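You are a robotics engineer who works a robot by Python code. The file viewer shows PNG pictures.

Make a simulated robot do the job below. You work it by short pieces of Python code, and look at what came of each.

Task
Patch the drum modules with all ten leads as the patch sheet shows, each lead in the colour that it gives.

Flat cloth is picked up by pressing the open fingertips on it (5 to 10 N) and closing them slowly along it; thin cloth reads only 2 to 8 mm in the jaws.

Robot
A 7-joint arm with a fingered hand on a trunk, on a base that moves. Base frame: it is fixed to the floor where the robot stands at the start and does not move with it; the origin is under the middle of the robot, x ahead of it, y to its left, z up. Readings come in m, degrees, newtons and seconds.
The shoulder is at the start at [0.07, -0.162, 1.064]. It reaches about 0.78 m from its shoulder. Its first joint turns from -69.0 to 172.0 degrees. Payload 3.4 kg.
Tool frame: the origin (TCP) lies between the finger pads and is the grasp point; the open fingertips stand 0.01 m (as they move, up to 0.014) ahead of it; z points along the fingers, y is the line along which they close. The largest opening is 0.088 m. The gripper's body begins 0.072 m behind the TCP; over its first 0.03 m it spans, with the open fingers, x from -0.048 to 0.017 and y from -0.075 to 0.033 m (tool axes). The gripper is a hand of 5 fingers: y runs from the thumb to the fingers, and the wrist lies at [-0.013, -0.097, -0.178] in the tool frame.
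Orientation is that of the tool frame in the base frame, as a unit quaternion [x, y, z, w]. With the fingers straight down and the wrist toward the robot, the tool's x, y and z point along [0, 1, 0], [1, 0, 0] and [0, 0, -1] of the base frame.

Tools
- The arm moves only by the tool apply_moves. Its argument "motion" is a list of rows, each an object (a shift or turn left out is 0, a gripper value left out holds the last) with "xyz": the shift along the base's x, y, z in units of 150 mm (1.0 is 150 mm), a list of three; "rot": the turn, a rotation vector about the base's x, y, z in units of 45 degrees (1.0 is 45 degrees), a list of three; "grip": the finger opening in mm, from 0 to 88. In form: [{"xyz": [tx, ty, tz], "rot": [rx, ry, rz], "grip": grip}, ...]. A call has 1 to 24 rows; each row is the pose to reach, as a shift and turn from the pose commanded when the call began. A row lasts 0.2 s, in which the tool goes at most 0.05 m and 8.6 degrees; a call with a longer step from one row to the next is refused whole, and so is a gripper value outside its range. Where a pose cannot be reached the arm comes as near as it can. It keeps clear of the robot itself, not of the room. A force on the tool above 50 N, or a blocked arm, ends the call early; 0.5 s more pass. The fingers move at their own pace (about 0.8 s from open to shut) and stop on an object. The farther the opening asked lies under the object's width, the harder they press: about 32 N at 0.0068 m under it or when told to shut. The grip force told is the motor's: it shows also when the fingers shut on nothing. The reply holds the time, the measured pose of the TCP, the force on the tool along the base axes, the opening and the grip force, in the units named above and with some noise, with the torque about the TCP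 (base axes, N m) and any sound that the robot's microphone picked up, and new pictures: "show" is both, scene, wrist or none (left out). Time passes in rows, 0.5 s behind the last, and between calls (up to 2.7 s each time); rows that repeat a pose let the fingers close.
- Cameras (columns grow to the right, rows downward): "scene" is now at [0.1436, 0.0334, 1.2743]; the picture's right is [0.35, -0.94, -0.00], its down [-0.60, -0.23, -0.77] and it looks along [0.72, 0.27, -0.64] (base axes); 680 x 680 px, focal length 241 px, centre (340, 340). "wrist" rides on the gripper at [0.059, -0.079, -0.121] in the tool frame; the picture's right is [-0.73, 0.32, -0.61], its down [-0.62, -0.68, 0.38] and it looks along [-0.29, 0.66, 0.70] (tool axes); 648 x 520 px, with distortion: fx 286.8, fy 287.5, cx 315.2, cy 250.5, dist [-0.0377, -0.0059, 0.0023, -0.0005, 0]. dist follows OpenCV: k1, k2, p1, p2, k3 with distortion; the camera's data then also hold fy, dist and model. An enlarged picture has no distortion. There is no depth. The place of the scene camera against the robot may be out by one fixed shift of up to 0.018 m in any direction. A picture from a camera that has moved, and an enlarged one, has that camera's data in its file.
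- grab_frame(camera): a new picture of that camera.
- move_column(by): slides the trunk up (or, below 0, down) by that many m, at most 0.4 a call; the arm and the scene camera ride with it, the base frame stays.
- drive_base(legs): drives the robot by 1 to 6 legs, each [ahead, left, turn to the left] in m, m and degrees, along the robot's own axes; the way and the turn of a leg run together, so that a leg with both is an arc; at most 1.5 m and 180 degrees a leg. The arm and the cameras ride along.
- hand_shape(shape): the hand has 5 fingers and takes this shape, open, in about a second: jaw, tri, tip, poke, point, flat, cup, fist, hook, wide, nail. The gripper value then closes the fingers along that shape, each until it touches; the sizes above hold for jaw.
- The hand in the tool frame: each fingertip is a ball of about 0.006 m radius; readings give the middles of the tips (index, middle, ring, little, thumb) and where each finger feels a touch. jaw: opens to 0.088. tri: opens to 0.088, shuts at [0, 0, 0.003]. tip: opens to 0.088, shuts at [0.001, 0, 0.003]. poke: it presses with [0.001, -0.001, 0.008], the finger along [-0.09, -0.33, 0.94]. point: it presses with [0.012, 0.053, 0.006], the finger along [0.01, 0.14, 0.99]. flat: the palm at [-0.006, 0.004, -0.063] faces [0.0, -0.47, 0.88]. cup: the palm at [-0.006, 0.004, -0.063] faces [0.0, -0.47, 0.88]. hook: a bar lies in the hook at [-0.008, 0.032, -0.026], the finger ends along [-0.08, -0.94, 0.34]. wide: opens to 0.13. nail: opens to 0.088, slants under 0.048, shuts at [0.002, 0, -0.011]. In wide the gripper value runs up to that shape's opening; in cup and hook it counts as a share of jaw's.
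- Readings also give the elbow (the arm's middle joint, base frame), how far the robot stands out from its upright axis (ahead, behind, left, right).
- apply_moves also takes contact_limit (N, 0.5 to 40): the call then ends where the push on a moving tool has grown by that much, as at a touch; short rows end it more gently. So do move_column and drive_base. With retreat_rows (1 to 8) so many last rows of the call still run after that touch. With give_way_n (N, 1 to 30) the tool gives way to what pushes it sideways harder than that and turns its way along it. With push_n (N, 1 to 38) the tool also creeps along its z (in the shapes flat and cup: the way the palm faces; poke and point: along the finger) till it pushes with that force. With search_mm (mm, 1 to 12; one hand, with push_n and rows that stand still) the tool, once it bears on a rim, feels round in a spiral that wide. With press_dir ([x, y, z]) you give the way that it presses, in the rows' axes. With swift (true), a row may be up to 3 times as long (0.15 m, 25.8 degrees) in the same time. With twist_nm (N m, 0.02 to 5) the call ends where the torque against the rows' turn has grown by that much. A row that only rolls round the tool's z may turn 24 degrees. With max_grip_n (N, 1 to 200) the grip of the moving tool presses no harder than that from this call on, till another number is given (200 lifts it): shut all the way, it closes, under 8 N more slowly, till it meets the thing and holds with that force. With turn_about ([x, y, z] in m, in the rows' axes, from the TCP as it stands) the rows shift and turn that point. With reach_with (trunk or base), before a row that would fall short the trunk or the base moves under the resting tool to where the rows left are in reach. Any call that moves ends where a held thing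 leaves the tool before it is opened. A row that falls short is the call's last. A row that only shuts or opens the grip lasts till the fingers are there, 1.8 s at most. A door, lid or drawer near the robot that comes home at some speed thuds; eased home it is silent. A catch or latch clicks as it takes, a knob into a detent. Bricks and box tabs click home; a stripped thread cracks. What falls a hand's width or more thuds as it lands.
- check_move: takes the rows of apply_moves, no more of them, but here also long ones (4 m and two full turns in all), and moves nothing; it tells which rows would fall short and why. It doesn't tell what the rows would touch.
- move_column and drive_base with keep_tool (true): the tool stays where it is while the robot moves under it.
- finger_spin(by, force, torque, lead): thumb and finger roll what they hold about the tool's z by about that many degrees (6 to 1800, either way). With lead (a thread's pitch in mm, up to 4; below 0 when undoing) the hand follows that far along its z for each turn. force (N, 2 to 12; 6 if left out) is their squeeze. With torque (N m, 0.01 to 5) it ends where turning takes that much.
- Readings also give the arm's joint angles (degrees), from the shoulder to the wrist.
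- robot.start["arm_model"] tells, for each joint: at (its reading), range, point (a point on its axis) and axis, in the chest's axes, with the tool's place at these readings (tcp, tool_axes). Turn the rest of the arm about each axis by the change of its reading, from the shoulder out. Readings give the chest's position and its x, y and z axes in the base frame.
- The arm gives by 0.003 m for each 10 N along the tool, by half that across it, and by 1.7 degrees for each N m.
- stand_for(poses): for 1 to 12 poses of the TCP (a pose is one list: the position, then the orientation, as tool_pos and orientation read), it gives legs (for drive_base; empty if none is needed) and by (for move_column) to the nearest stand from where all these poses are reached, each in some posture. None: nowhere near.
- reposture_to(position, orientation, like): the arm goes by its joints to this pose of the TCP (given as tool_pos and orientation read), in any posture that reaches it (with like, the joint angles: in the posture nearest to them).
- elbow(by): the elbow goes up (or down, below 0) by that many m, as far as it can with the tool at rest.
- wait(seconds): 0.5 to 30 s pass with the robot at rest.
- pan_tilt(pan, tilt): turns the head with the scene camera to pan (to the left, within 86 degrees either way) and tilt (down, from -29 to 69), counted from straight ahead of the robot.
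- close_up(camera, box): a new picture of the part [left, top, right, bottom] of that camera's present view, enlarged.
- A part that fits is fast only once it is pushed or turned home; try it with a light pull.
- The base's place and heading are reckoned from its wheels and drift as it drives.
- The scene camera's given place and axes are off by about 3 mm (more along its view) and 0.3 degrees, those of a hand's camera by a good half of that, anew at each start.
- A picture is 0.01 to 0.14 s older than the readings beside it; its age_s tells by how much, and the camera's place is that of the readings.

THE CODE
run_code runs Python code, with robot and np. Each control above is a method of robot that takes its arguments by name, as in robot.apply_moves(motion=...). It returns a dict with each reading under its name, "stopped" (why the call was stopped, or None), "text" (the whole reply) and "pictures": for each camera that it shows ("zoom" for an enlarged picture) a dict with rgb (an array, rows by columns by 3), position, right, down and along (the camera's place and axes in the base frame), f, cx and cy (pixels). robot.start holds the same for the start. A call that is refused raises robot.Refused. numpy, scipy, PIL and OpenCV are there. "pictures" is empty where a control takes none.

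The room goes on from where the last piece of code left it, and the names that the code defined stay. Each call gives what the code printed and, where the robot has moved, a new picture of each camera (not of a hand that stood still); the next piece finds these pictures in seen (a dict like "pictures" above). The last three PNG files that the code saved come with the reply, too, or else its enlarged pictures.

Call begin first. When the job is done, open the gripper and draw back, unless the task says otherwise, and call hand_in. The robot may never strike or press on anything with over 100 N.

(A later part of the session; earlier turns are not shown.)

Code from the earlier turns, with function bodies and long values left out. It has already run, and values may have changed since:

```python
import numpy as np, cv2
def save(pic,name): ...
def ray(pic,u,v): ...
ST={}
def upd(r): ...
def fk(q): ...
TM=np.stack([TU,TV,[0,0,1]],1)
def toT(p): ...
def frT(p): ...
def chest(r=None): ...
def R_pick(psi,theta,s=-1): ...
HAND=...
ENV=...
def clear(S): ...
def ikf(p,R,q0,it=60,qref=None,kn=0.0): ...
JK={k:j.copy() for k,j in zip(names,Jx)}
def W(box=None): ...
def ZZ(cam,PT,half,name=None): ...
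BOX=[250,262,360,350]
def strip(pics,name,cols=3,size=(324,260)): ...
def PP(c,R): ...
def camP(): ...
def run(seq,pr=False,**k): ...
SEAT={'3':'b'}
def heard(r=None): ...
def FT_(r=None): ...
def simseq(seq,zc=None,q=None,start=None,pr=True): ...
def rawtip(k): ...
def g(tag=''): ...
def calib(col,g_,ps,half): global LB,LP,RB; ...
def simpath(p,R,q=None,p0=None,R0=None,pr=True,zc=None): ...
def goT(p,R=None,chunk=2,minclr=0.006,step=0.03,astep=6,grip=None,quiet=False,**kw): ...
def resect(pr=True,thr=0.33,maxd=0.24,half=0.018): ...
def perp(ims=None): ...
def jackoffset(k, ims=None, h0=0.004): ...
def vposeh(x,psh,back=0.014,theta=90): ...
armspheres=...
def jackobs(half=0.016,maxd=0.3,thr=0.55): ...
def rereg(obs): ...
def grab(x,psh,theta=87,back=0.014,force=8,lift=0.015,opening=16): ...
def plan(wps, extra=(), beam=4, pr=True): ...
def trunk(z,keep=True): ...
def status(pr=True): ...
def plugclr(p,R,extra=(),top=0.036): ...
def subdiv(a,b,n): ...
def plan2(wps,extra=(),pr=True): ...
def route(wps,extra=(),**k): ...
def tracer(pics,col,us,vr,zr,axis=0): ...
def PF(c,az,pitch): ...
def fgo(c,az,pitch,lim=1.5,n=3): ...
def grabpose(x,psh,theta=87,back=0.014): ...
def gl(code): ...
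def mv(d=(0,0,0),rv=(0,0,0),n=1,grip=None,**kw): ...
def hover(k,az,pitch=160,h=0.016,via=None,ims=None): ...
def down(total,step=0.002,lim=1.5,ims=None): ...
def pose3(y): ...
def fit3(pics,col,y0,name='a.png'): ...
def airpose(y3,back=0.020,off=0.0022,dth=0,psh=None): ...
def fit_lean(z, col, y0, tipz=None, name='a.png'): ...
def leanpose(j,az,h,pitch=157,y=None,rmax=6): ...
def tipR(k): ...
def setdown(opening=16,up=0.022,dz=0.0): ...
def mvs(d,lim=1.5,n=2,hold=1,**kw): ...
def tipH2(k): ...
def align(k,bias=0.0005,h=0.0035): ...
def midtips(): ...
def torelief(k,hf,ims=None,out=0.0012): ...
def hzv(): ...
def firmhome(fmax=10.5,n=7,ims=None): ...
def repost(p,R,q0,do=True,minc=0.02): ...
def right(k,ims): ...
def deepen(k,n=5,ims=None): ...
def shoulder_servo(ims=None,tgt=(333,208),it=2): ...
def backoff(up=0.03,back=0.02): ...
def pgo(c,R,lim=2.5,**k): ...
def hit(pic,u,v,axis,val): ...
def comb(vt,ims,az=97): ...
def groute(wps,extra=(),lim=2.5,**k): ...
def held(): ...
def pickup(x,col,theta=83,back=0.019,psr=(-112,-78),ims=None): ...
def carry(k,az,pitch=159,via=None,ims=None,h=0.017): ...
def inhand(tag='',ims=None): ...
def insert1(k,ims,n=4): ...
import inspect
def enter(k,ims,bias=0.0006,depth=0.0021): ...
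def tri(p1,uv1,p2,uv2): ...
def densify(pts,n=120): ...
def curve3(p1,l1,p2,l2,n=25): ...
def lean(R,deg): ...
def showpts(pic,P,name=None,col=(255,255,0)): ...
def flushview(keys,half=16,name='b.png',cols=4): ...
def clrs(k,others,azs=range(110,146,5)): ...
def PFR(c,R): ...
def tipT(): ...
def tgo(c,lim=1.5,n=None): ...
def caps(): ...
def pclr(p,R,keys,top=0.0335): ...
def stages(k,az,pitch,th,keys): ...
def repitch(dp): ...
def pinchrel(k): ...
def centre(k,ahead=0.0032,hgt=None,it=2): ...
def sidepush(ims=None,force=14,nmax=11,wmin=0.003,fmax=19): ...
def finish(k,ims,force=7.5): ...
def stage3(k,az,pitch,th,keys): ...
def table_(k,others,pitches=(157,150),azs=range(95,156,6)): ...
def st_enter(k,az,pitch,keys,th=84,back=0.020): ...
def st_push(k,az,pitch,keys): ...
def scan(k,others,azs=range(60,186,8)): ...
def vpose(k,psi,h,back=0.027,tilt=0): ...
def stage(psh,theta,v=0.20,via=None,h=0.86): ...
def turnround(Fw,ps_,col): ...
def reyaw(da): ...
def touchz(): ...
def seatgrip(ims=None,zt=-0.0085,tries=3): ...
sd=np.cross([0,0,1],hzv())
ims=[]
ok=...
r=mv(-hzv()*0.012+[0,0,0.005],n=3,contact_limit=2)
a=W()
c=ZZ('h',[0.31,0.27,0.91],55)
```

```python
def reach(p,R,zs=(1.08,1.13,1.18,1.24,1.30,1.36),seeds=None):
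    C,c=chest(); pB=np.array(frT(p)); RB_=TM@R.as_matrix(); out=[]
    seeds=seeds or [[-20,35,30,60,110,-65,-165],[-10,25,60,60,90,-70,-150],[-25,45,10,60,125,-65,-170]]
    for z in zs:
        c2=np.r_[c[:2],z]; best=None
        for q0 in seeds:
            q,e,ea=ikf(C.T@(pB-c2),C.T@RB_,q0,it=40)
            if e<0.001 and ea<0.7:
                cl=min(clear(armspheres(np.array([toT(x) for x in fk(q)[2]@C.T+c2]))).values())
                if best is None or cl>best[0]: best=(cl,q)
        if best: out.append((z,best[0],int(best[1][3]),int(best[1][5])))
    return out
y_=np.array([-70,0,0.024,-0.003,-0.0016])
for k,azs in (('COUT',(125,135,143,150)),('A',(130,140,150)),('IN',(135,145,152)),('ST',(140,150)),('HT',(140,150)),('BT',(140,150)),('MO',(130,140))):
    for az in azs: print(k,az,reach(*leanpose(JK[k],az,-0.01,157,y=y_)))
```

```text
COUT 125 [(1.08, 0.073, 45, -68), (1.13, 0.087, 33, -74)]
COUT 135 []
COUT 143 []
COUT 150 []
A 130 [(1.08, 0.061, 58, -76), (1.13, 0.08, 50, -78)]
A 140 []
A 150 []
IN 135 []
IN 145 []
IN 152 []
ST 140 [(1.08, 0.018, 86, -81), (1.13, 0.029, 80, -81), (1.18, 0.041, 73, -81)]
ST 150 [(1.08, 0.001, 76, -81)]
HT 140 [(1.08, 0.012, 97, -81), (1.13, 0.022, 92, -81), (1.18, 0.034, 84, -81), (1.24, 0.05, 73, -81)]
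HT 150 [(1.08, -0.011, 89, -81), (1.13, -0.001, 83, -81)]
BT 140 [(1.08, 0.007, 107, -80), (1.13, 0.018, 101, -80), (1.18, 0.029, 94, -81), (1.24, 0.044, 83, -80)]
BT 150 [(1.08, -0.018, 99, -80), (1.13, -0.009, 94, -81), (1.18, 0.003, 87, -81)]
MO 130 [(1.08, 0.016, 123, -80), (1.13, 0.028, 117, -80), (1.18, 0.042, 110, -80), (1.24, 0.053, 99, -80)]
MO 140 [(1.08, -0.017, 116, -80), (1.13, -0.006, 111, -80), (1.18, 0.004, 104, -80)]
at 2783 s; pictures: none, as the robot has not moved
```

```python
HAND_O=HAND.copy(); Hc=HAND.copy(); Hc[0,1]=0.007; Hc[1,1]=0.0245; Hc[2,1]=0.036; Hc[4,1]=-0.0105; Hc[5,1]=-0.027; Hc[6,1]=-0.027
def caps2(Hh):
    S=[]
    for ch in ([0,1,2,3],[4,5,6,7,8],[9,10],[11,12]):
        for i,j in zip(ch[:-1],ch[1:]):
            for t in np.linspace(0,1,7): S.append(Hh[i]*(1-t)+Hh[j]*t)
    return np.vstack([S,Hh])
HC=caps2(Hc)
def scan2(k,others,azs=range(64,145,6)):
    keys=[x for x in list(SEAT)+others if x!=k]; f=lambda t:f'{t[1]}={t[0]*1000:.0f}'
    print(k,others)
    print('  e20 157',' '.join(f'{az}:{f(st_enter(k,az,157,keys))}' for az in azs))
    print('  e28 157',' '.join(f'{az}:{f(st_enter(k,az,157,keys,back=0.028))}' for az in azs))
    print('  push150',' '.join(f'{az}:{f(st_push(k,az,150,keys))}' for az in azs))
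    print('  push135',' '.join(f'{az}:{f(st_push(k,az,135,keys))}' for az in azs))
scan2('COUT',[]); scan2('A',['COUT']); scan2('D',['A','COUT']); scan2('B',['A','D','COUT']); scan2('IN',['A','B','D','COUT']); scan2('IN',['A','COUT']); scan2('KO',['D','B']); scan2('ST',['KO']); scan2('1',[])
```

```text
COUT []
  e20 157 64:C=8 70:C=6 76:C=2 82:C=-1 88:C=-4 94:C=-5 100:C=-5 106:C=-4 112:C=-3 118:C=-0 124:C=2 130:C=4 136:C=7 142:C=11
  e28 157 64:C=14 70:C=11 76:C=8 82:C=6 88:C=4 94:C=3 100:C=2 106:C=2 112:C=2 118:C=4 124:C=7 130:C=8 136:C=10 142:C=13
  push150 64:C=12 70:C=7 76:C=4 82:C=1 88:C=-2 94:C=-3 100:C=-4 106:C=-4 112:C=-3 118:C=-1 124:C=3 130:C=8 136:C=12 142:C=16
  push135 64:C=20 70:C=17 76:C=14 82:C=11 88:C=8 94:C=5 100:C=3 106:C=1 112:C=0 118:C=1 124:C=4 130:C=7 136:C=11 142:C=14
A ['COUT']
  e20 157 64:C=-10 70:C=-8 76:C=-7 82:C=-6 88:C=-5 94:C=-3 100:C=-1 106:C=1 112:C=3 118:C=5 124:KT=6 130:KT=7 136:KT=10 142:KT=12
  e28 157 64:C=-3 70:C=-2 76:C=-1 82:C=0 88:C=1 94:C=1 100:C=2 106:C=2 112:C=4 118:C=6 124:C=7 130:C=9 136:C=10 142:C=11
  push150 64:C=-9 70:C=-8 76:C=-5 82:C=-2 88:C=0 94:C=3 100:C=6 106:C=8 112:C=10 118:KT=10 124:KT=9 130:KT=9 136:KT=11 142:KT=13
  push135 64:C=-7 70:C=-9 76:C=-6 82:C=-3 88:C=-0 94:C=2 100:C=4 106:C=5 112:C=7 118:C=9 124:C=12 130:C=14 136:C=17 142:KT=19
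D ['A', 'COUT']
  e20 157 64:BO=-8 70:KT=7 76:KT=4 82:KT=1 88:KT=-2 94:KT=-5 100:KT=-7 106:KT=-6 112:KT=-3 118:KT=1 124:KT=5 130:KT=5 136:KT=5 142:KT=7
  e28 157 64:BO=-6 70:BO=10 76:KT=8 82:KT=6 88:KT=4 94:KT=2 100:KT=1 106:KT=2 112:KT=3 118:KT=6 124:KT=10 130:C=11 136:C=10 142:C=8
  push150 64:BO=-7 70:KT=9 76:KT=5 82:KT=2 88:KT=-1 94:KT=-4 100:KT=-5 106:KT=-4 112:KT=-1 118:KT=3 124:KT=7 130:KT=11 136:KT=10 142:KT=12
  push135 64:KT=12 70:KT=10 76:KT=8 82:KT=7 88:KT=6 94:KT=5 100:KT=6 106:KT=7 112:KT=9 118:KT=12 124:KT=15 130:A=16 136:A=14 142:A=13
B ['A', 'D', 'COUT']
  e20 157 64:D=-10 70:D=-8 76:D=-7 82:D=-6 88:D=-5 94:D=-3 100:D=-1 106:D=1 112:D=3 118:D=5 124:KT=4 130:KT=1 136:KT=-1 142:KT=-5
  e28 157 64:D=-3 70:D=-2 76:D=-1 82:D=0 88:D=1 94:D=1 100:D=2 106:D=2 112:D=4 118:D=6 124:D=7 130:KT=6 136:KT=3 142:KT=0
  push150 64:D=-9 70:D=-8 76:D=-5 82:D=-2 88:D=0 94:D=3 100:D=6 106:D=8 112:D=10 118:KT=7 124:KT=4 130:KT=1 136:KT=-1 142:KT=-5
  push135 64:D=-7 70:D=-9 76:D=-6 82:D=-3 88:D=-0 94:D=2 100:D=3 106:D=5 112:D=7 118:D=9 124:KT=9 130:KT=6 136:KT=2 142:KT=-1
IN ['A', 'B', 'D', 'COUT']
  e20 157 64:A=-9 70:A=-9 76:A=-7 82:A=-7 88:A=-6 94:B=-6 100:B=-7 106:B=-8 112:B=-5 118:B=-3 124:B=-1 130:B=2 136:B=5 142:B=8
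  e28 157 64:A=-3 70:A=-3 76:A=-2 82:A=-1 88:A=0 94:A=0 100:B=0 106:B=-0 112:B=1 118:B=3 124:B=5 130:B=6 136:B=8 142:B=9
  push150 64:A=-9 70:A=-9 76:A=-6 82:A=-3 88:B=-3 94:B=-5 100:B=-7 106:B=-8 112:B=-6 118:B=-2 124:B=2 130:B=6 136:B=10 142:B=13
  push135 64:A=-8 70:A=-9 76:A=-7 82:A=-4 88:A=-2 94:A=1 100:B=-1 106:B=-3 112:B=-3 118:B=-1 124:B=2 130:B=5 136:B=9 142:B=12
IN ['A', 'COUT']
  e20 157 64:A=-9 70:A=-9 76:A=-7 82:A=-7 88:A=-6 94:A=-5 100:A=-3 106:A=-1 112:A=2 118:A=4 124:A=6 130:A=8 136:A=10 142:A=11
  e28 157 64:A=-3 70:A=-3 76:A=-2 82:A=-1 88:A=0 94:A=0 100:A=1 106:A=1 112:A=3 118:A=5 124:A=6 130:A=7 136:A=9 142:A=10
  push150 64:A=-9 70:A=-9 76:A=-6 82:A=-3 88:A=-1 94:A=2 100:A=5 106:A=7 112:A=9 118:A=12 124:A=14 130:A=17 136:A=19 142:A=20
  push135 64:A=-8 70:A=-9 76:A=-7 82:A=-4 88:A=-2 94:A=1 100:A=2 106:A=4 112:A=6 118:A=8 124:A=11 130:A=13 136:A=15 142:A=18
KO ['D', 'B']
  e20 157 64:3=-8 70:SO=-2 76:KT=0 82:KT=-1 88:KT=-1 94:KT=-2 100:KT=-2 106:KT=-3 112:KT=-4 118:KT=-5 124:KT=-7 130:KT=-9 136:KT=-8 142:KT=-6
  e28 157 64:3=-6 70:KT=2 76:KT=1 82:KT=1 88:KT=1 94:KT=2 100:KT=1 106:KT=-0 112:KT=-1 118:KT=-1 124:KT=-1 130:KT=-1 136:KT=-1 142:KT=0
  push150 64:3=-7 70:SO=-1 76:SO=2 82:SO=6 88:KT=3 94:KT=1 100:KT=-1 106:KT=-2 112:KT=-4 118:KT=-6 124:KT=-8 130:KT=-9 136:KT=-8 142:KT=-7
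  push135 64:SO=4 70:SO=6 76:KT=8 82:KT=5 88:KT=2 94:KT=0 100:KT=-1 106:KT=-3 112:KT=-4 118:KT=-5 124:KT=-5 130:KT=-4 136:KT=-3 142:KT=-1
ST ['KO']
  e20 157 64:SO=-10 70:SO=-8 76:SO=-7 82:SO=-6 88:SO=-5 94:HO=-5 100:HO=-5 106:HO=-4 112:HO=-3 118:HO=-0 124:HO=3 130:HO=5 136:HO=7 142:HO=11
  e28 157 64:2=-6 70:SO=-2 76:SO=-1 82:SO=0 88:SO=1 94:SO=1 100:SO=2 106:HO=2 112:HO=2 118:HO=4 124:HO=7 130:HO=9 136:SO=10 142:SO=11
  push150 64:SO=-9 70:SO=-8 76:SO=-5 82:SO=-2 88:HO=-1 94:HO=-3 100:HO=-4 106:HO=-3 112:HO=-3 118:HO=-0 124:HO=3 130:HO=8 136:HO=12 142:HO=16
  push135 64:SO=-7 70:SO=-9 76:SO=-6 82:SO=-3 88:SO=-0 94:SO=2 100:SO=4 106:HO=2 112:HO=1 118:HO=1 124:HO=4 130:HO=7 136:HO=11 142:HO=14
1 []
  e20 157 64:3=-10 70:3=-8 76:3=-7 82:3=-6 88:3=-5 94:4=-6 100:4=-7 106:4=-7 112:4=-3 118:4=-2 124:4=0 130:2=3 136:2=-0 142:2=-4
  e28 157 64:3=-3 70:3=-2 76:3=-1 82:3=0 88:3=1 94:3=1 100:4=0 106:4=0 112:4=2 118:4=5 124:4=5 130:2=6 136:2=3 142:2=0
  push150 64:3=-9 70:3=-8 76:3=-5 82:3=-2 88:4=-4 94:4=-6 100:4=-7 106:4=-7 112:4=-4 118:4=-0 124:4=4 130:2=3 136:2=0 142:2=-3
  push135 64:3=-7 70:3=-9 76:3=-6 82:3=-3 88:3=-0 94:4=2 100:4=-1 106:4=-2 112:4=-2 118:4=0 124:4=3 130:2=6 136:2=2 142:2=-1
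at 2783 s; pictures: none, as the robot has not moved
```

```python
a2=W([330,350,480,470]); save(a2,'a.png')
def tri2(p1,uv1,p2,uv2):
    o1,d1=ray(p1,*uv1); o2,d2=ray(p2,*uv2); t=np.linalg.lstsq(np.c_[d1,-d2],o2-o1,rcond=None)[0]
    return toT((o1+t[0]*d1+o2+t[1]*d2)/2), np.linalg.norm(o1+t[0]*d1-o2-t[1]*d2)
for uv in ((360,238),(385,234),(410,238),(430,252),(448,280)): print(uv,tri2(a,(435,443),c,uv))
```

```text
(360, 238) (array([0.3204, 0.2391, 1.0101]), np.float64(0.011573761701246046))
(385, 234) (array([0.3262, 0.2361, 1.0096]), np.float64(0.004021764747419027))
(410, 238) (array([0.3321, 0.2311, 1.008 ]), np.float64(0.0014970832162692744))
(430, 252) (array([0.337 , 0.2245, 1.0049]), np.float64(0.0031800593350944655))
(448, 280) (array([0.3418, 0.2148, 0.9997]), np.float64(0.0008122769664568292))
at 2783 s; pictures: a.png
```

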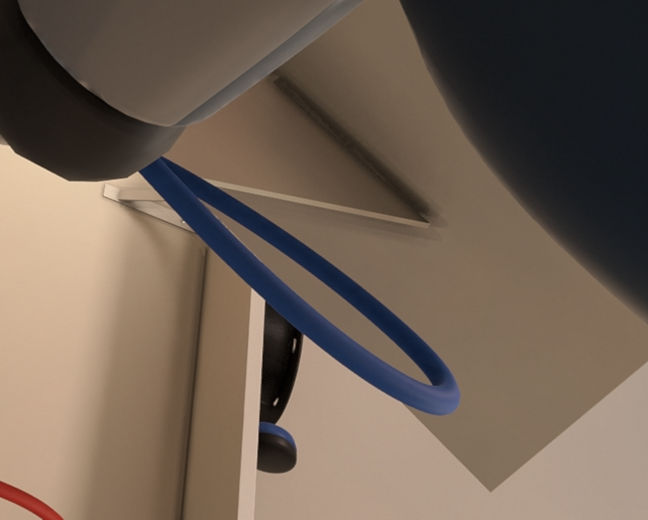

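```python
def SH(u): ENV['sheet']=([0.05,0.07,0.8],[u,0.5,1.15])
def waitsheet(): SH(0.212)
Pc=np.array([0.333,0.229,1.003]); Ra=lean(R_pick(-72,100,1),8)
ex=[PP(Pc,Ra),PP([0.28,0.225,0.995],lean(R_pick(-72,100,1),20)),PP([0.215,0.215,0.94],lean(R_pick(-75,100,1),32))]
wps=[PP([0.335,0.14,0.95],R_pick(-78,140,1)),PP([0.33,0.15,1.03],R_pick(-78,120,1)),PP(Pc+[0,0,0.035],Ra)]
trunk(1.36); SH(0.165); s=plan2(wps,ex); SH(0.212); print(s is not None)
if s is not None:
    run(s); mv(grip=26,max_grip_n=5); a=W(); c=ZZ('h',[0.33,0.23,0.99],55); save(c,'c.png'); _=showpts(a,Pc,'a.png')
```

```text
plan2 [('z', 1.29), '.', ('z', 1.43), '.', '.'] margin 0.033 t 8.0
True
HALT
t 2789.3 pos [0.6994, 0.0662, 0.9524] q [0.741, -0.539, -0.324, -0.236] F [0.3, -0.8, 0.0] T [-0.01, 0.03, 0.0] grip 0.0187 0.1 stop None J [-49.3, 2.9, 63.7, 143.8, 85.3, -66.4, -104.1]
  EXTRA ['out of reach, approached as far as the arm can: row 1 (row 1: joint 4 at its end (1 is at the shoulder); short by 0.009 m and 2.0 degrees)', "joints allow a turn about the tool's z of: [0.0, 0.0]", 'stops so far: 1, the hardest at 54 N']
TCP [0.334 0.153 0.952] zc 1.22 J [ -49.    3.   64.  144.   85.  -66. -104.] arm {'wall': 0.044} hand {}
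Traceback (most recent call last):
  File "code415", line 8, in <module>
    run(s); mv(grip=26,max_grip_n=5); a=W(); c=ZZ('h',[0.33,0.23,0.99],55); save(c,'c.png'); _=showpts(a,Pc,'a.png')
    ~~~^^^
  File "code112", line 30, in run
    else: goT(p,R,**k)
          ~~~^^^^^^^^^
RuntimeError: halt
at 2789 s; pictures: scene, wrist
```

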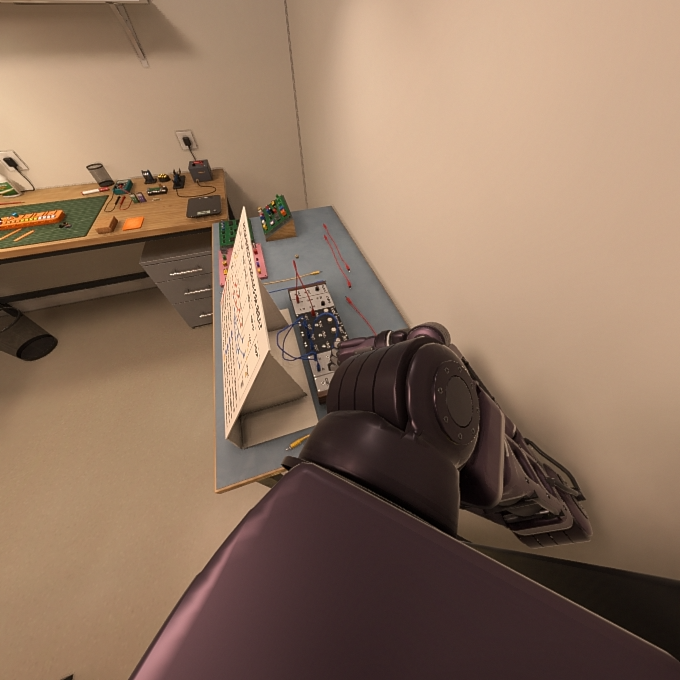

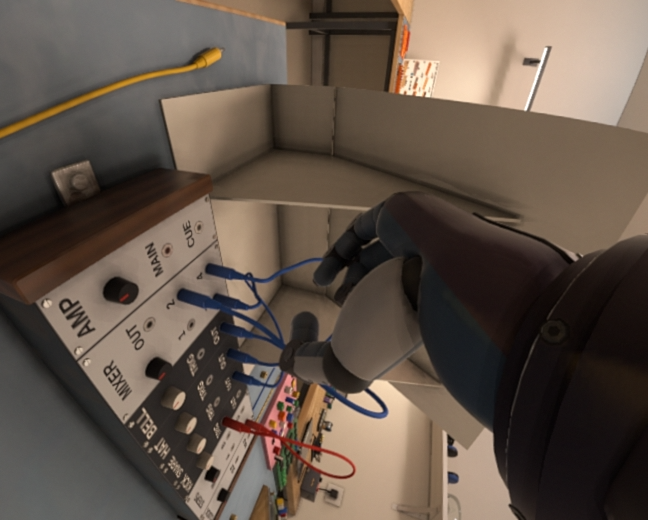

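```python
r=upd(robot.move_column(by=0.08,keep_tool=True)); print(r['text']); status()
```

```text
clock: 2790.6
tool_pos: [0.6994, 0.0658, 0.952]
orientation: [0.741, -0.538, -0.325, -0.236]
force: [-0.5, 0.0, 0.1]
wrist_torque: [0.0, -0.04, 0.0]
grip_width: 0.0187
grasp_force: 0.1
shape: nail
fingertips: [[0.0025, 0.0148, -0.0109], [-0.0079, -0.0035, -0.04], [-0.0209, -0.0063, -0.0466], [-0.0299, -0.0072, -0.0514], [0.0024, -0.0165, -0.0107]]
joint angles: [-47.7, -0.1, 59.5, 139.2, 83.2, -65.3, -111.2]
elbow: [0.8853, -0.2726, 1.0342]
out of reach, approached as far as the arm can: row 1
trunk travel left (down, up): [-0.739, 0.201]
robot x, y, heading: [0.6596, -0.3302, 143.2]
stands out: [0.261, 0.261, 0.261, 0.408]
chest position: [0.6566, -0.3331, 1.2535]
chest axes: [[-0.8011, 0.5985, 0.0012], [-0.5985, -0.8011, 0.0015], [0.0019, 0.0005, 1.0]]
head pan, tilt: [-64.9, 53.3]
stops so far: 1, the hardest at 54 N
TCP [0.334 0.152 0.952] zc 1.25 J [ -48.   -0.   60.  139.   83.  -65. -111.] arm {} hand {}
at 2791 s; pictures: scene, wrist
```

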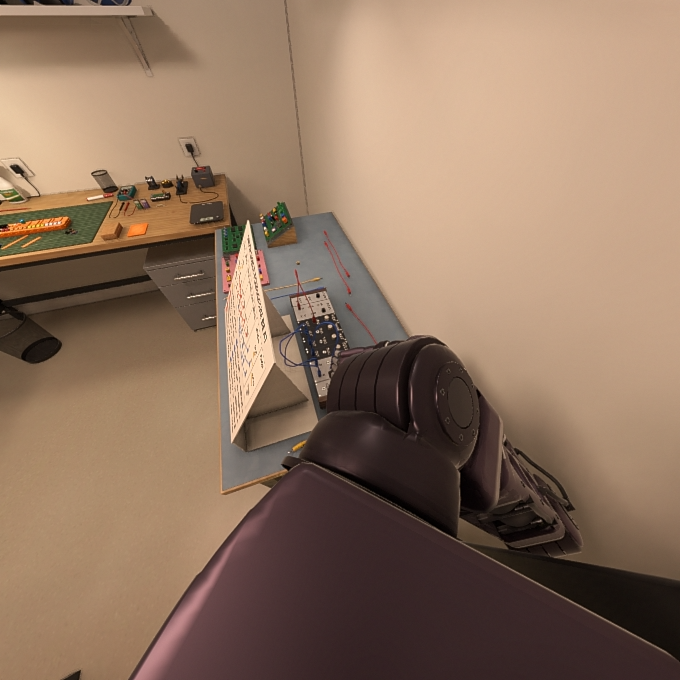

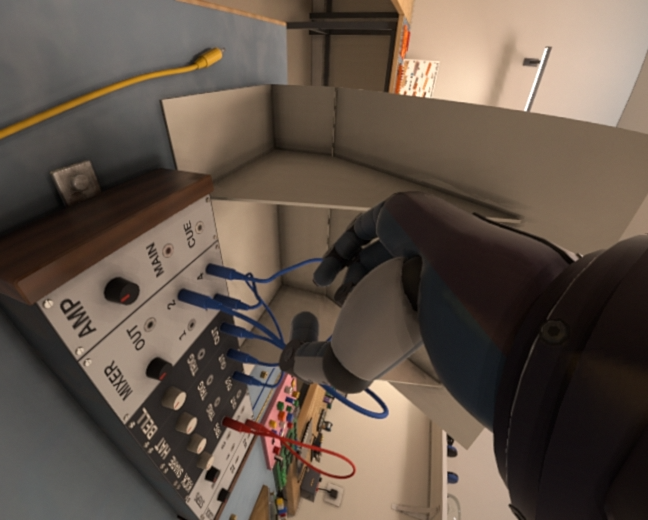

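```python
r=upd(robot.move_column(by=0.085,contact_limit=3)); print(r['stopped']); status()
SH(0.165); s=plan2([PP([0.33,0.19,1.042],R_pick(-75,120,1)),PP(Pc+[0,0,0.035],Ra)],ex); SH(0.212); print(s is not None)
if s is not None:
    run(s); mv(grip=26,max_grip_n=5); a=W(); c=ZZ('h',[0.33,0.23,0.99],55); save(c,'c.png'); _=showpts(a,Pc,'a.png')
```

```text
None
TCP [0.333 0.152 1.038] zc 1.33 J [ -48.    0.   60.  140.   83.  -65. -111.] arm {} hand {}
plan2 [('z', 1.43), '.', '.'] margin 0.033 t 3.3
True
HALT
t 2806.5 pos [0.6872, 0.1288, 1.0308] q [0.817, -0.549, -0.163, -0.066] F [-0.2, -0.3, -0.2] T [-0.01, 0.01, -0.01] grip 0.0187 0.0 stop None J [-40.3, 32.3, 53.7, 119.1, 89.5, -79.8, -84.3]
  EXTRA ["joints allow a turn about the tool's z of: [70.0, -80.0]", 'stops so far: 1, the hardest at 54 N']
TCP [0.328 0.216 1.031] zc 1.34 J [-40.  32.  54. 119.  90. -80. -84.] arm {'wall': 0.004} hand {}
Traceback (most recent call last):
  File "code417", line 4, in <module>
    run(s); mv(grip=26,max_grip_n=5); a=W(); c=ZZ('h',[0.33,0.23,0.99],55); save(c,'c.png'); _=showpts(a,Pc,'a.png')
    ~~~^^^
  File "code112", line 30, in run
    else: goT(p,R,**k)
          ~~~^^^^^^^^^
RuntimeError: halt
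at 2807 s; pictures: scene, wrist
```

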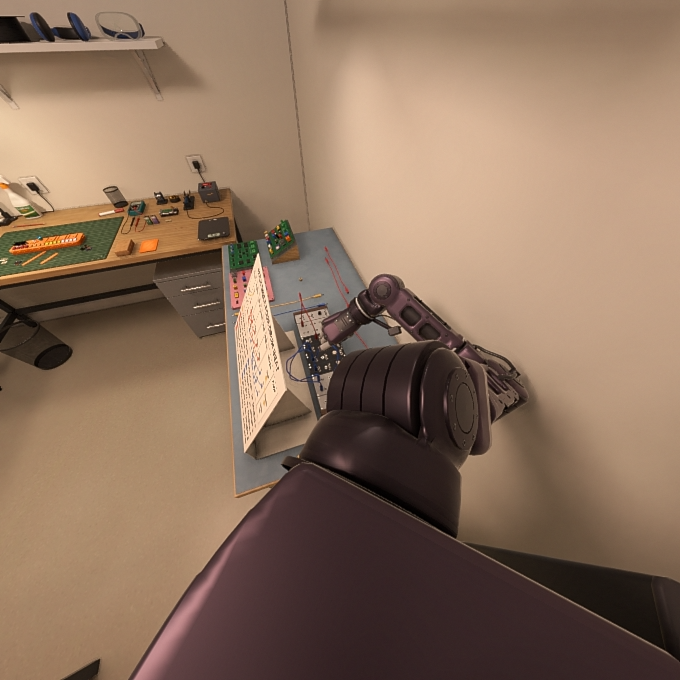

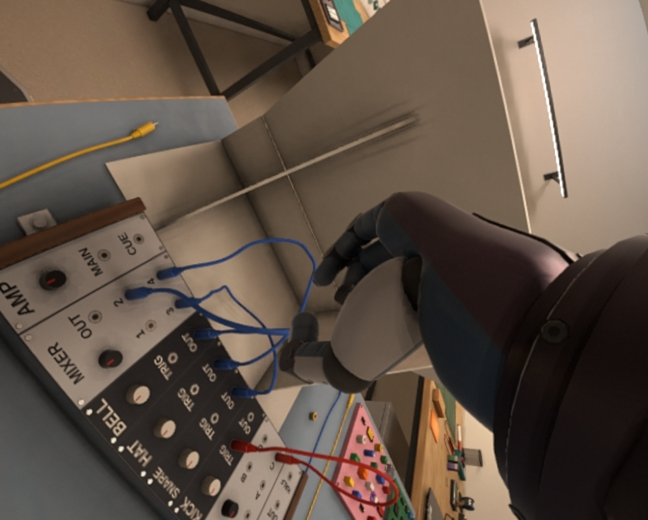

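```python
_trunk0=trunk
def trunk(z,keep=True):
    for i in range(3):
        z0=ST['r']['chest position'][2]; _trunk0(z,keep); z1=ST['r']['chest position'][2]
        if abs(z1-z)<0.015: return
        if abs(z1-z0)<0.005: break
    raise RuntimeError(f'trunk short: {z1:.3f} for {z:.3f}')
r=upd(robot.move_column(by=0.09,keep_tool=True,contact_limit=4)); print(r['stopped'],[l for l in r['text'].split('\n') if 'reach' in l or 'leant' in l]); status()
```

```text
None []
TCP [0.328 0.217 1.03 ] zc 1.43 J [-36.  27.  44. 107.  84. -74. -98.] arm {'wall': 0.026} hand {}
at 2813 s; pictures: scene, wrist
```

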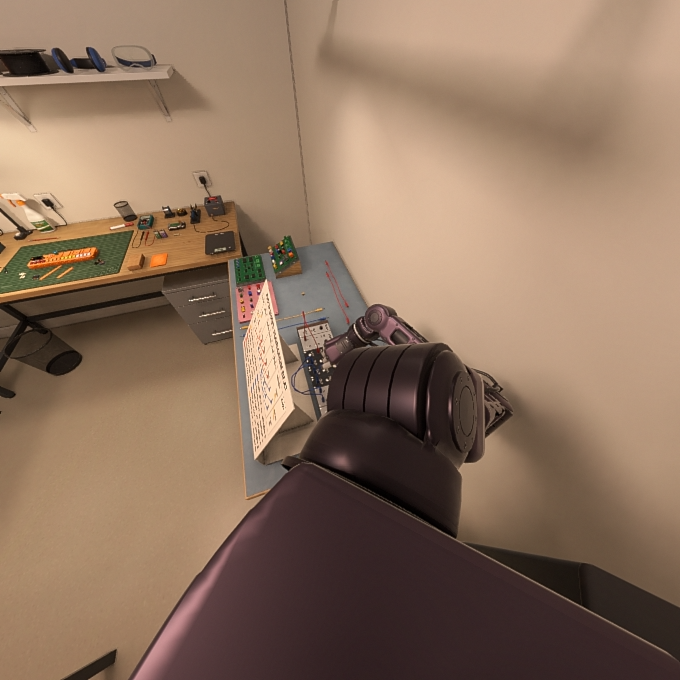

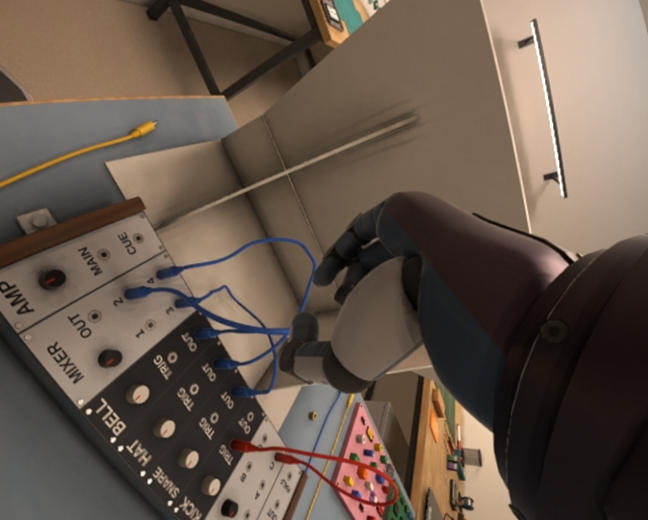

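```python
mv(grip=30,n=2,max_grip_n=5); Ra=lean(R_pick(-80,104,1),8)
route([PP(Pc+[-0.002,0,0.018],Ra)],step=0.015,astep=4)
a=W([220,220,400,364]); c=ZZ('h',[0.33,0.23,0.99],40); _=showpts(c,Pc,'c.png'); _=showpts(a,Pc,'a.png')
```

```text
plan2 ['.'] margin 0.029 t 0.3
TCP [0.327 0.235 1.011] zc 1.43 J [-27.  24.  46.  98.  81. -79. -97.] arm {} hand {}
at 2817 s; pictures: scene, wrist, c.png, a.png
```

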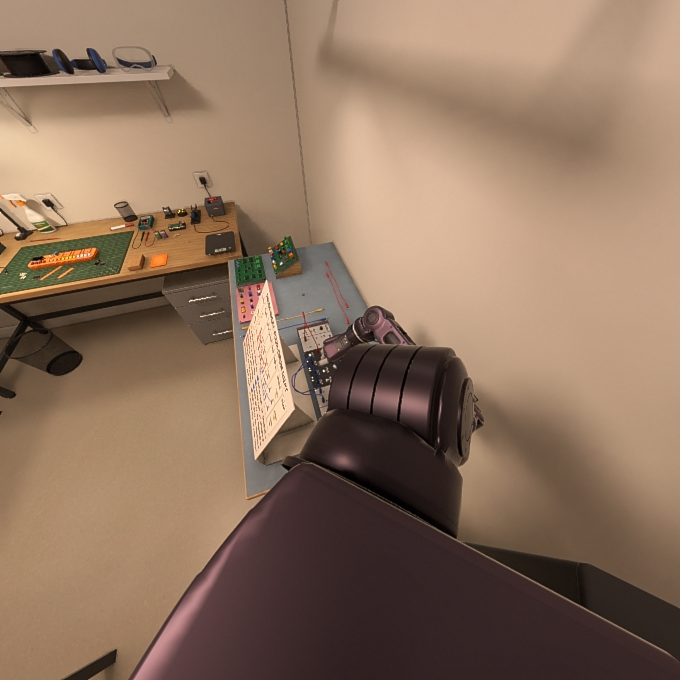

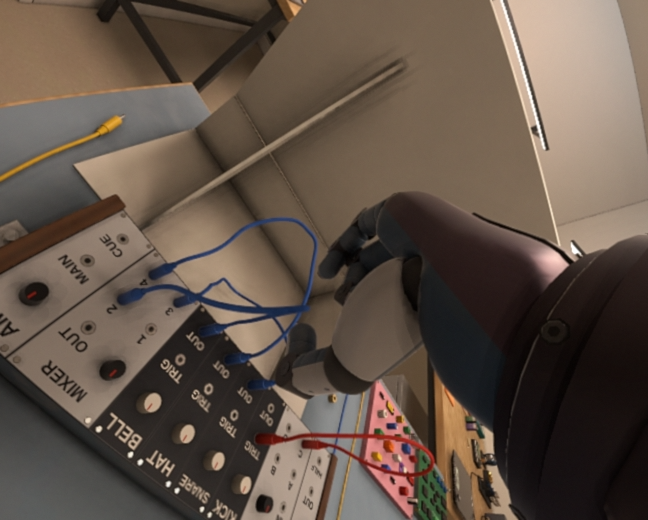

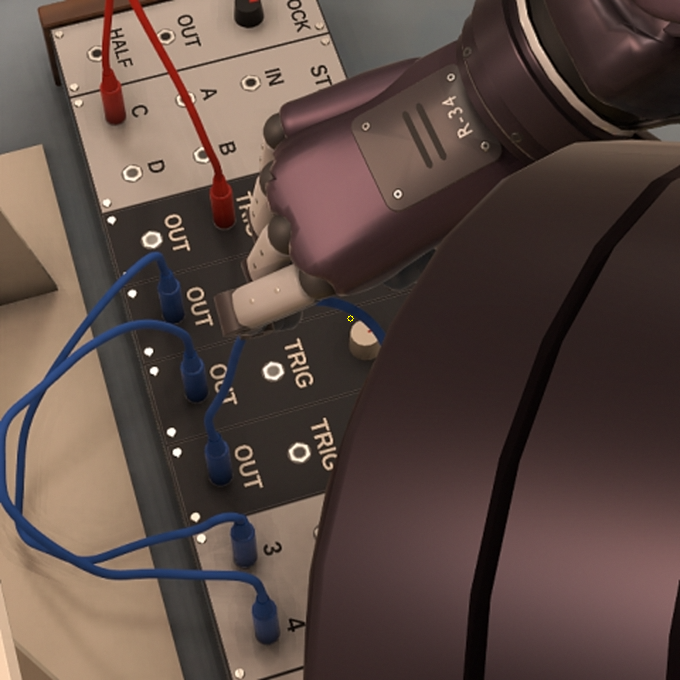

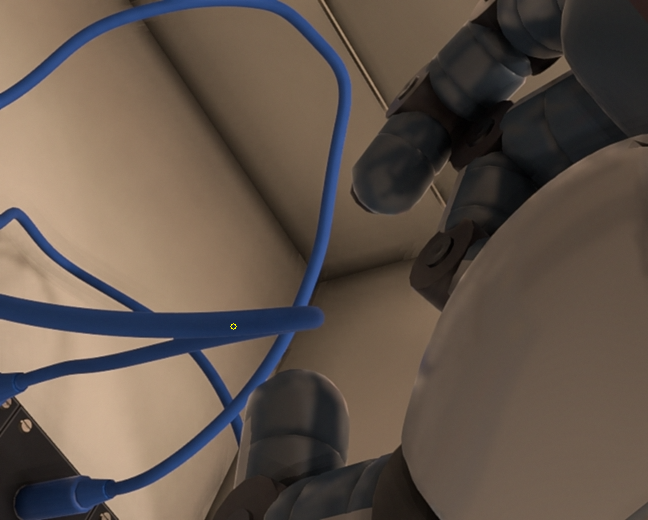

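```python
ims=[]; r=mv(Pc+[0.002,0.002,-0.001]-camP(),n=4,contact_limit=2); ims.append(W(BOX))
r=mv(grip=0,n=6,max_grip_n=3); ims.append(W(BOX)); g('')
SH(0.15); ok=True
for c_,l in (([0.295,0.23,0.998],16),([0.255,0.23,0.984],24),([0.22,0.23,0.955],30),([0.203,0.23,0.922],34)):
    ok=pgo(c_,lean(R_pick(-80,102,1),l),lim=2); print(ok,FT_().round(1)); ims.append(W())
    if not ok: break
status(); SH(0.212); strip(ims,'a.png',cols=3,size=(432,347)); save(ZZ('h',[0.26,0.24,0.92],50),'c.png')
```

```text
w 0.1 N 3.0 Fz -0.5 tips [ 3.9  2.6 -9.8] [  2.3  -8.7 -11.3] t None None
True [-0.2  0.1  1.1]
True [-0.5 -0.8 -0.7]
True [-0.3 -0.2 -0.4]
True [-0.1 -0.6  0.8]
TCP [0.197 0.234 0.914] zc 1.43 J [  -8.   21.   26.   58.  106.  -70. -130.] arm {} hand {}
at 2833 s; pictures: scene, wrist, a.png, c.png
```

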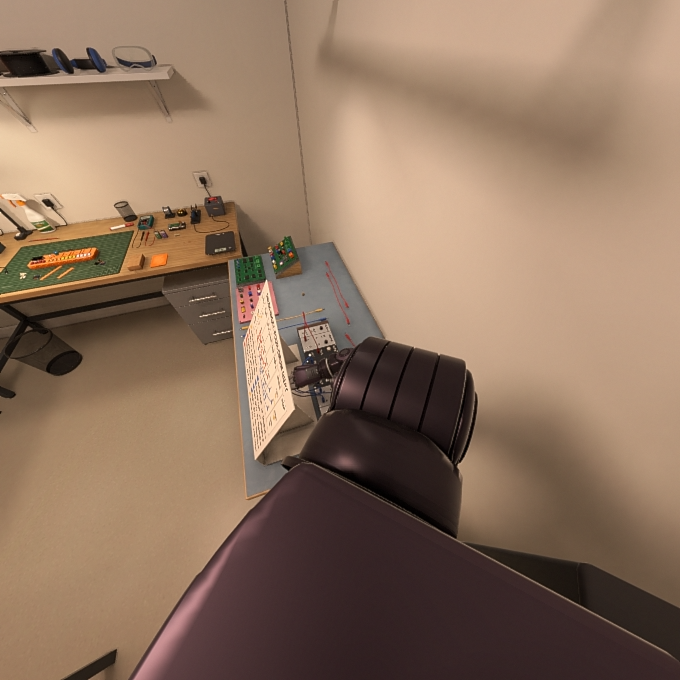

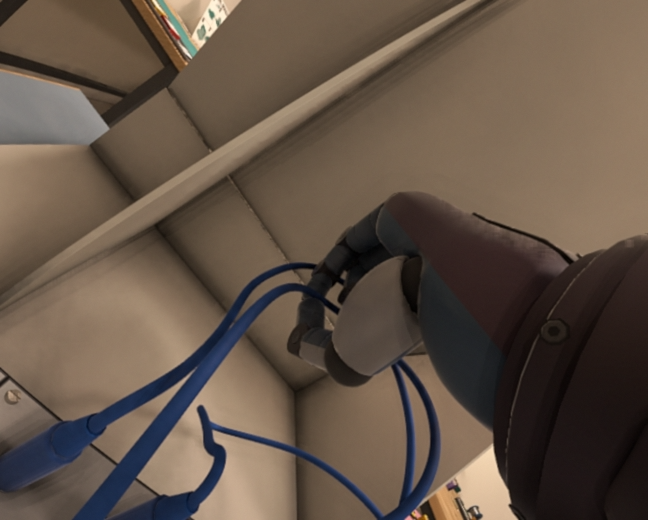

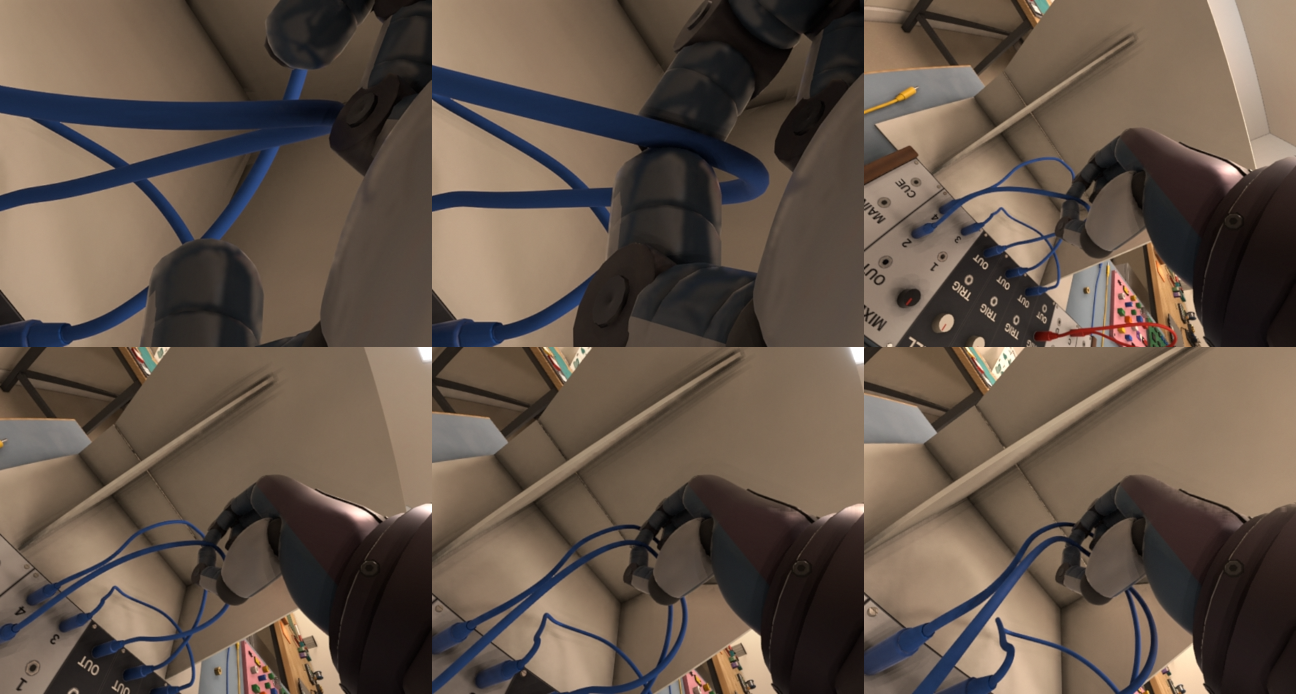

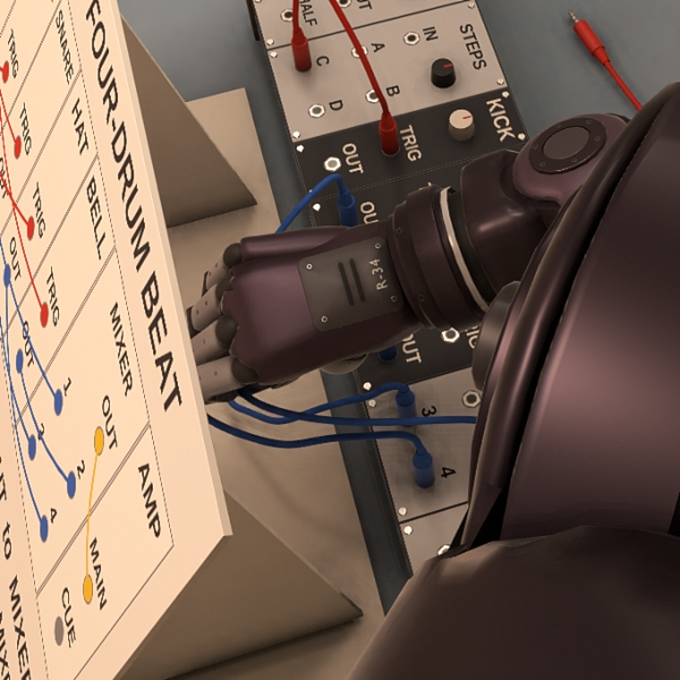

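```python
ims=[]; r=mv(grip=48,n=4,max_grip_n=5); print(FT_()); ims.append(W())
r=mv([0.012,0,0.018],n=4,contact_limit=2); print(r['stopped'],FT_()); ims.append(W())
strip(ims,'a.png',cols=2,size=(648,520)); save(ZZ('h',[0.26,0.24,0.92],50),'c.png')
```

```text
[ 4.966  -0.5909 -2.4   ]
None [ 4.359  -0.6315 -3.3   ]
at 2836 s; pictures: scene, wrist, a.png, c.png
```

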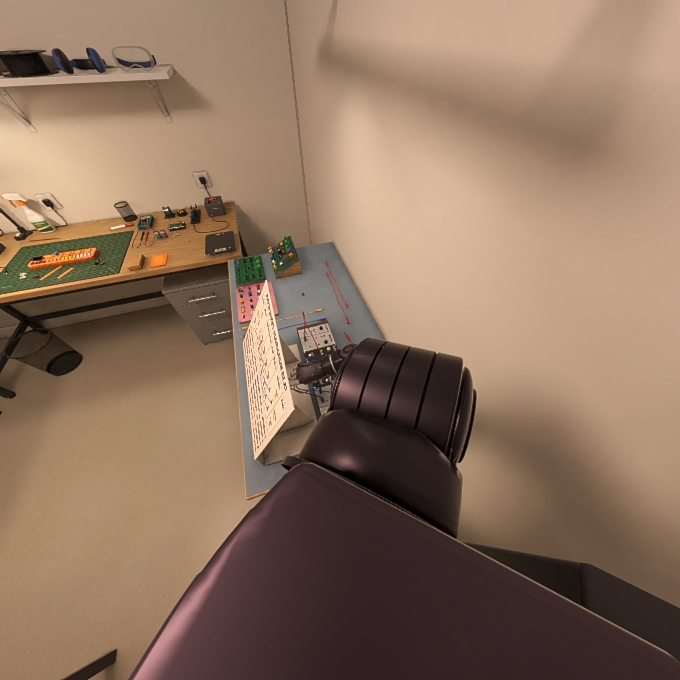

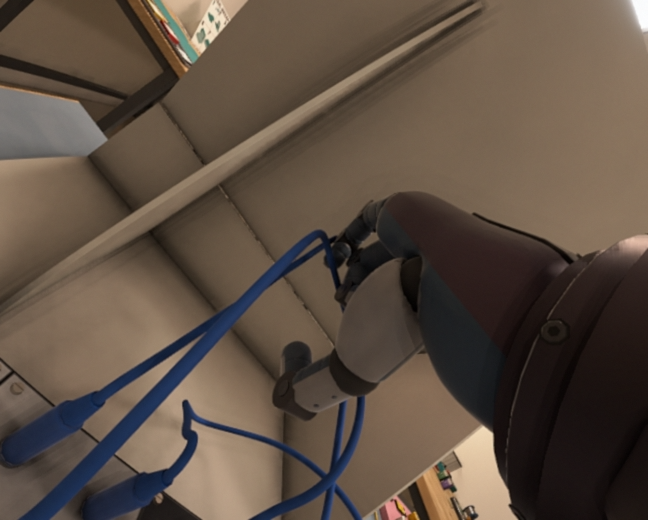

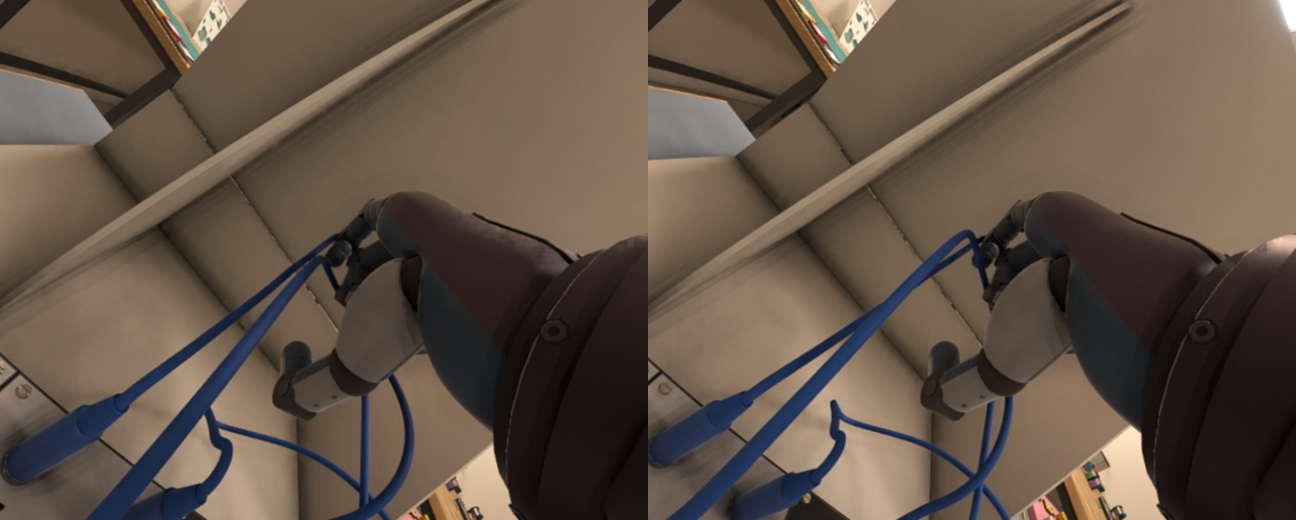

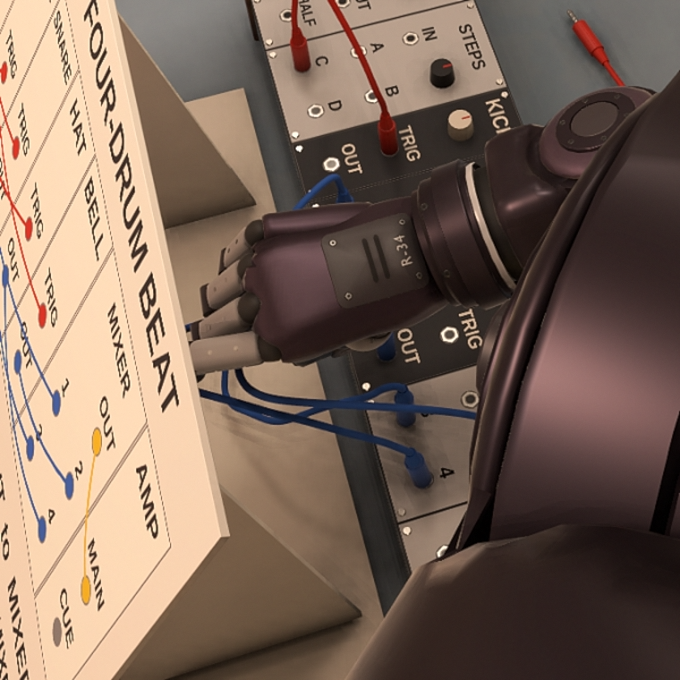

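```python
ims=[]; r=mv([0.006,0,-0.004],grip=22,n=3,max_grip_n=3); print(FT_(),heard()); a=W(); save(a,'a.png'); save(W([260,190,420,318]),'b.png'); save(ZZ('h',[0.26,0.22,0.90],40),'c.png'); g('')
```

```text
[ 0.2199 -0.8256 -0.2   ] []
 w 21.2 N 0.0 Fz -0.2 tips [  1.4  15.8 -11.4] [  1.2 -17.2 -12.1] t None None
at 2838 s; pictures: scene, wrist, a.png, b.png, c.png
```

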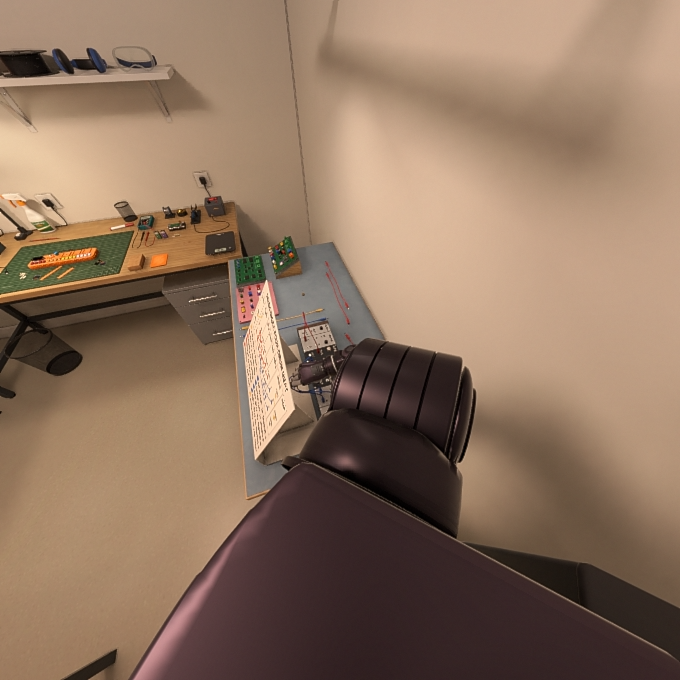

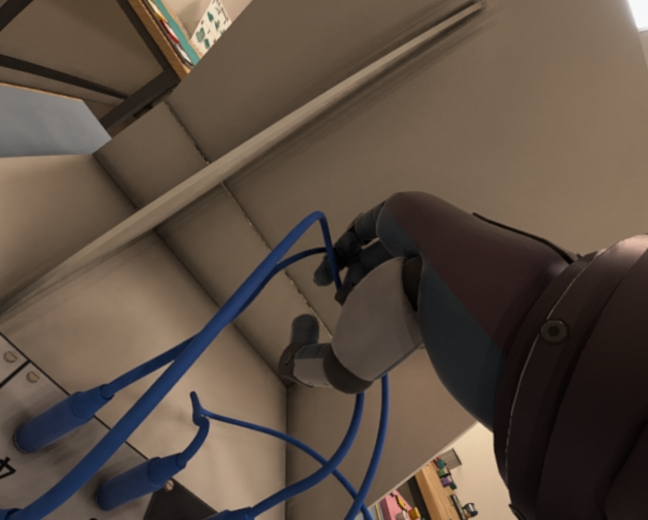

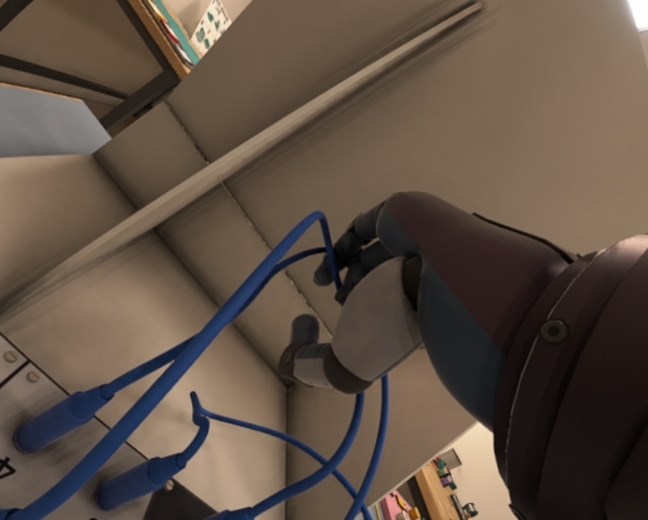

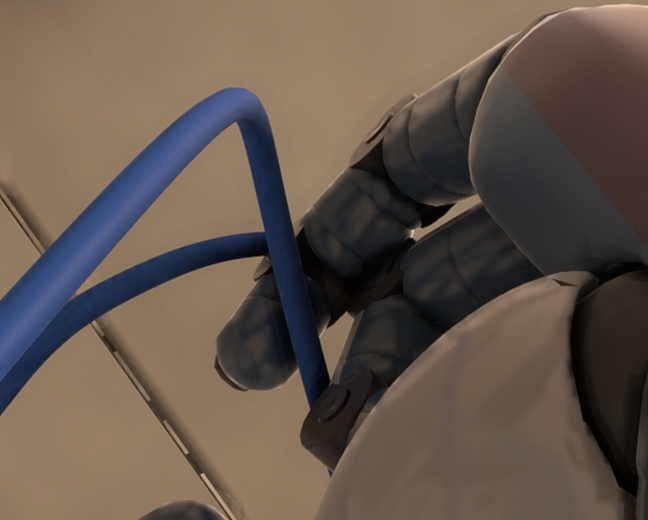

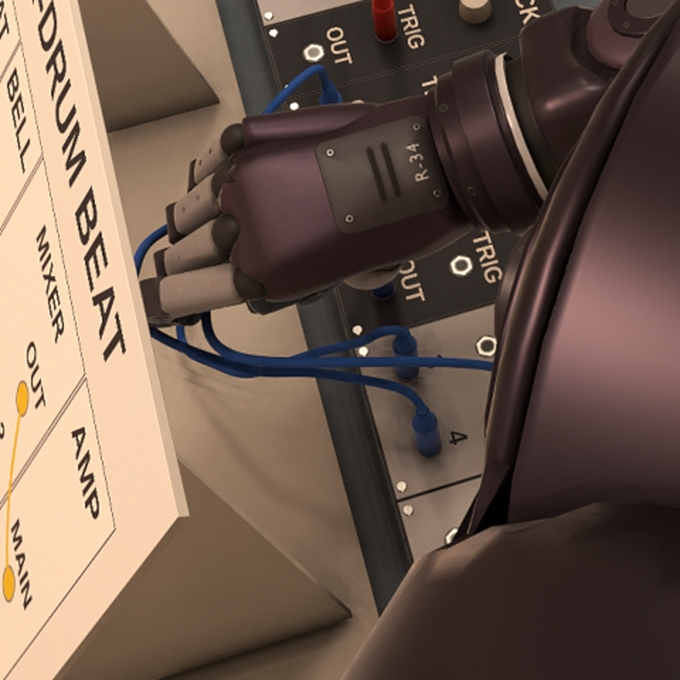

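```python
ims=[]
for i in range(4):
    r=mv([0.003,0,0.009],n=3,contact_limit=1.5); print(r['stopped'],FT_().round(1)); ims.append(W([200,150,460,358]))
    if r['stopped'] or np.linalg.norm(FT_())>2: break
strip(ims,'a.png',cols=2,size=(648,520)); save(ZZ('h',[0.26,0.22,0.92],45),'c.png')
```

```text
None [-0.1  0.7 -0.2]
None [-0.5  0.1  0.5]
None [-0.  -0.1  0.6]
None [-0.8 -0.5  0.6]
at 2843 s; pictures: scene, wrist, a.png, c.png
```

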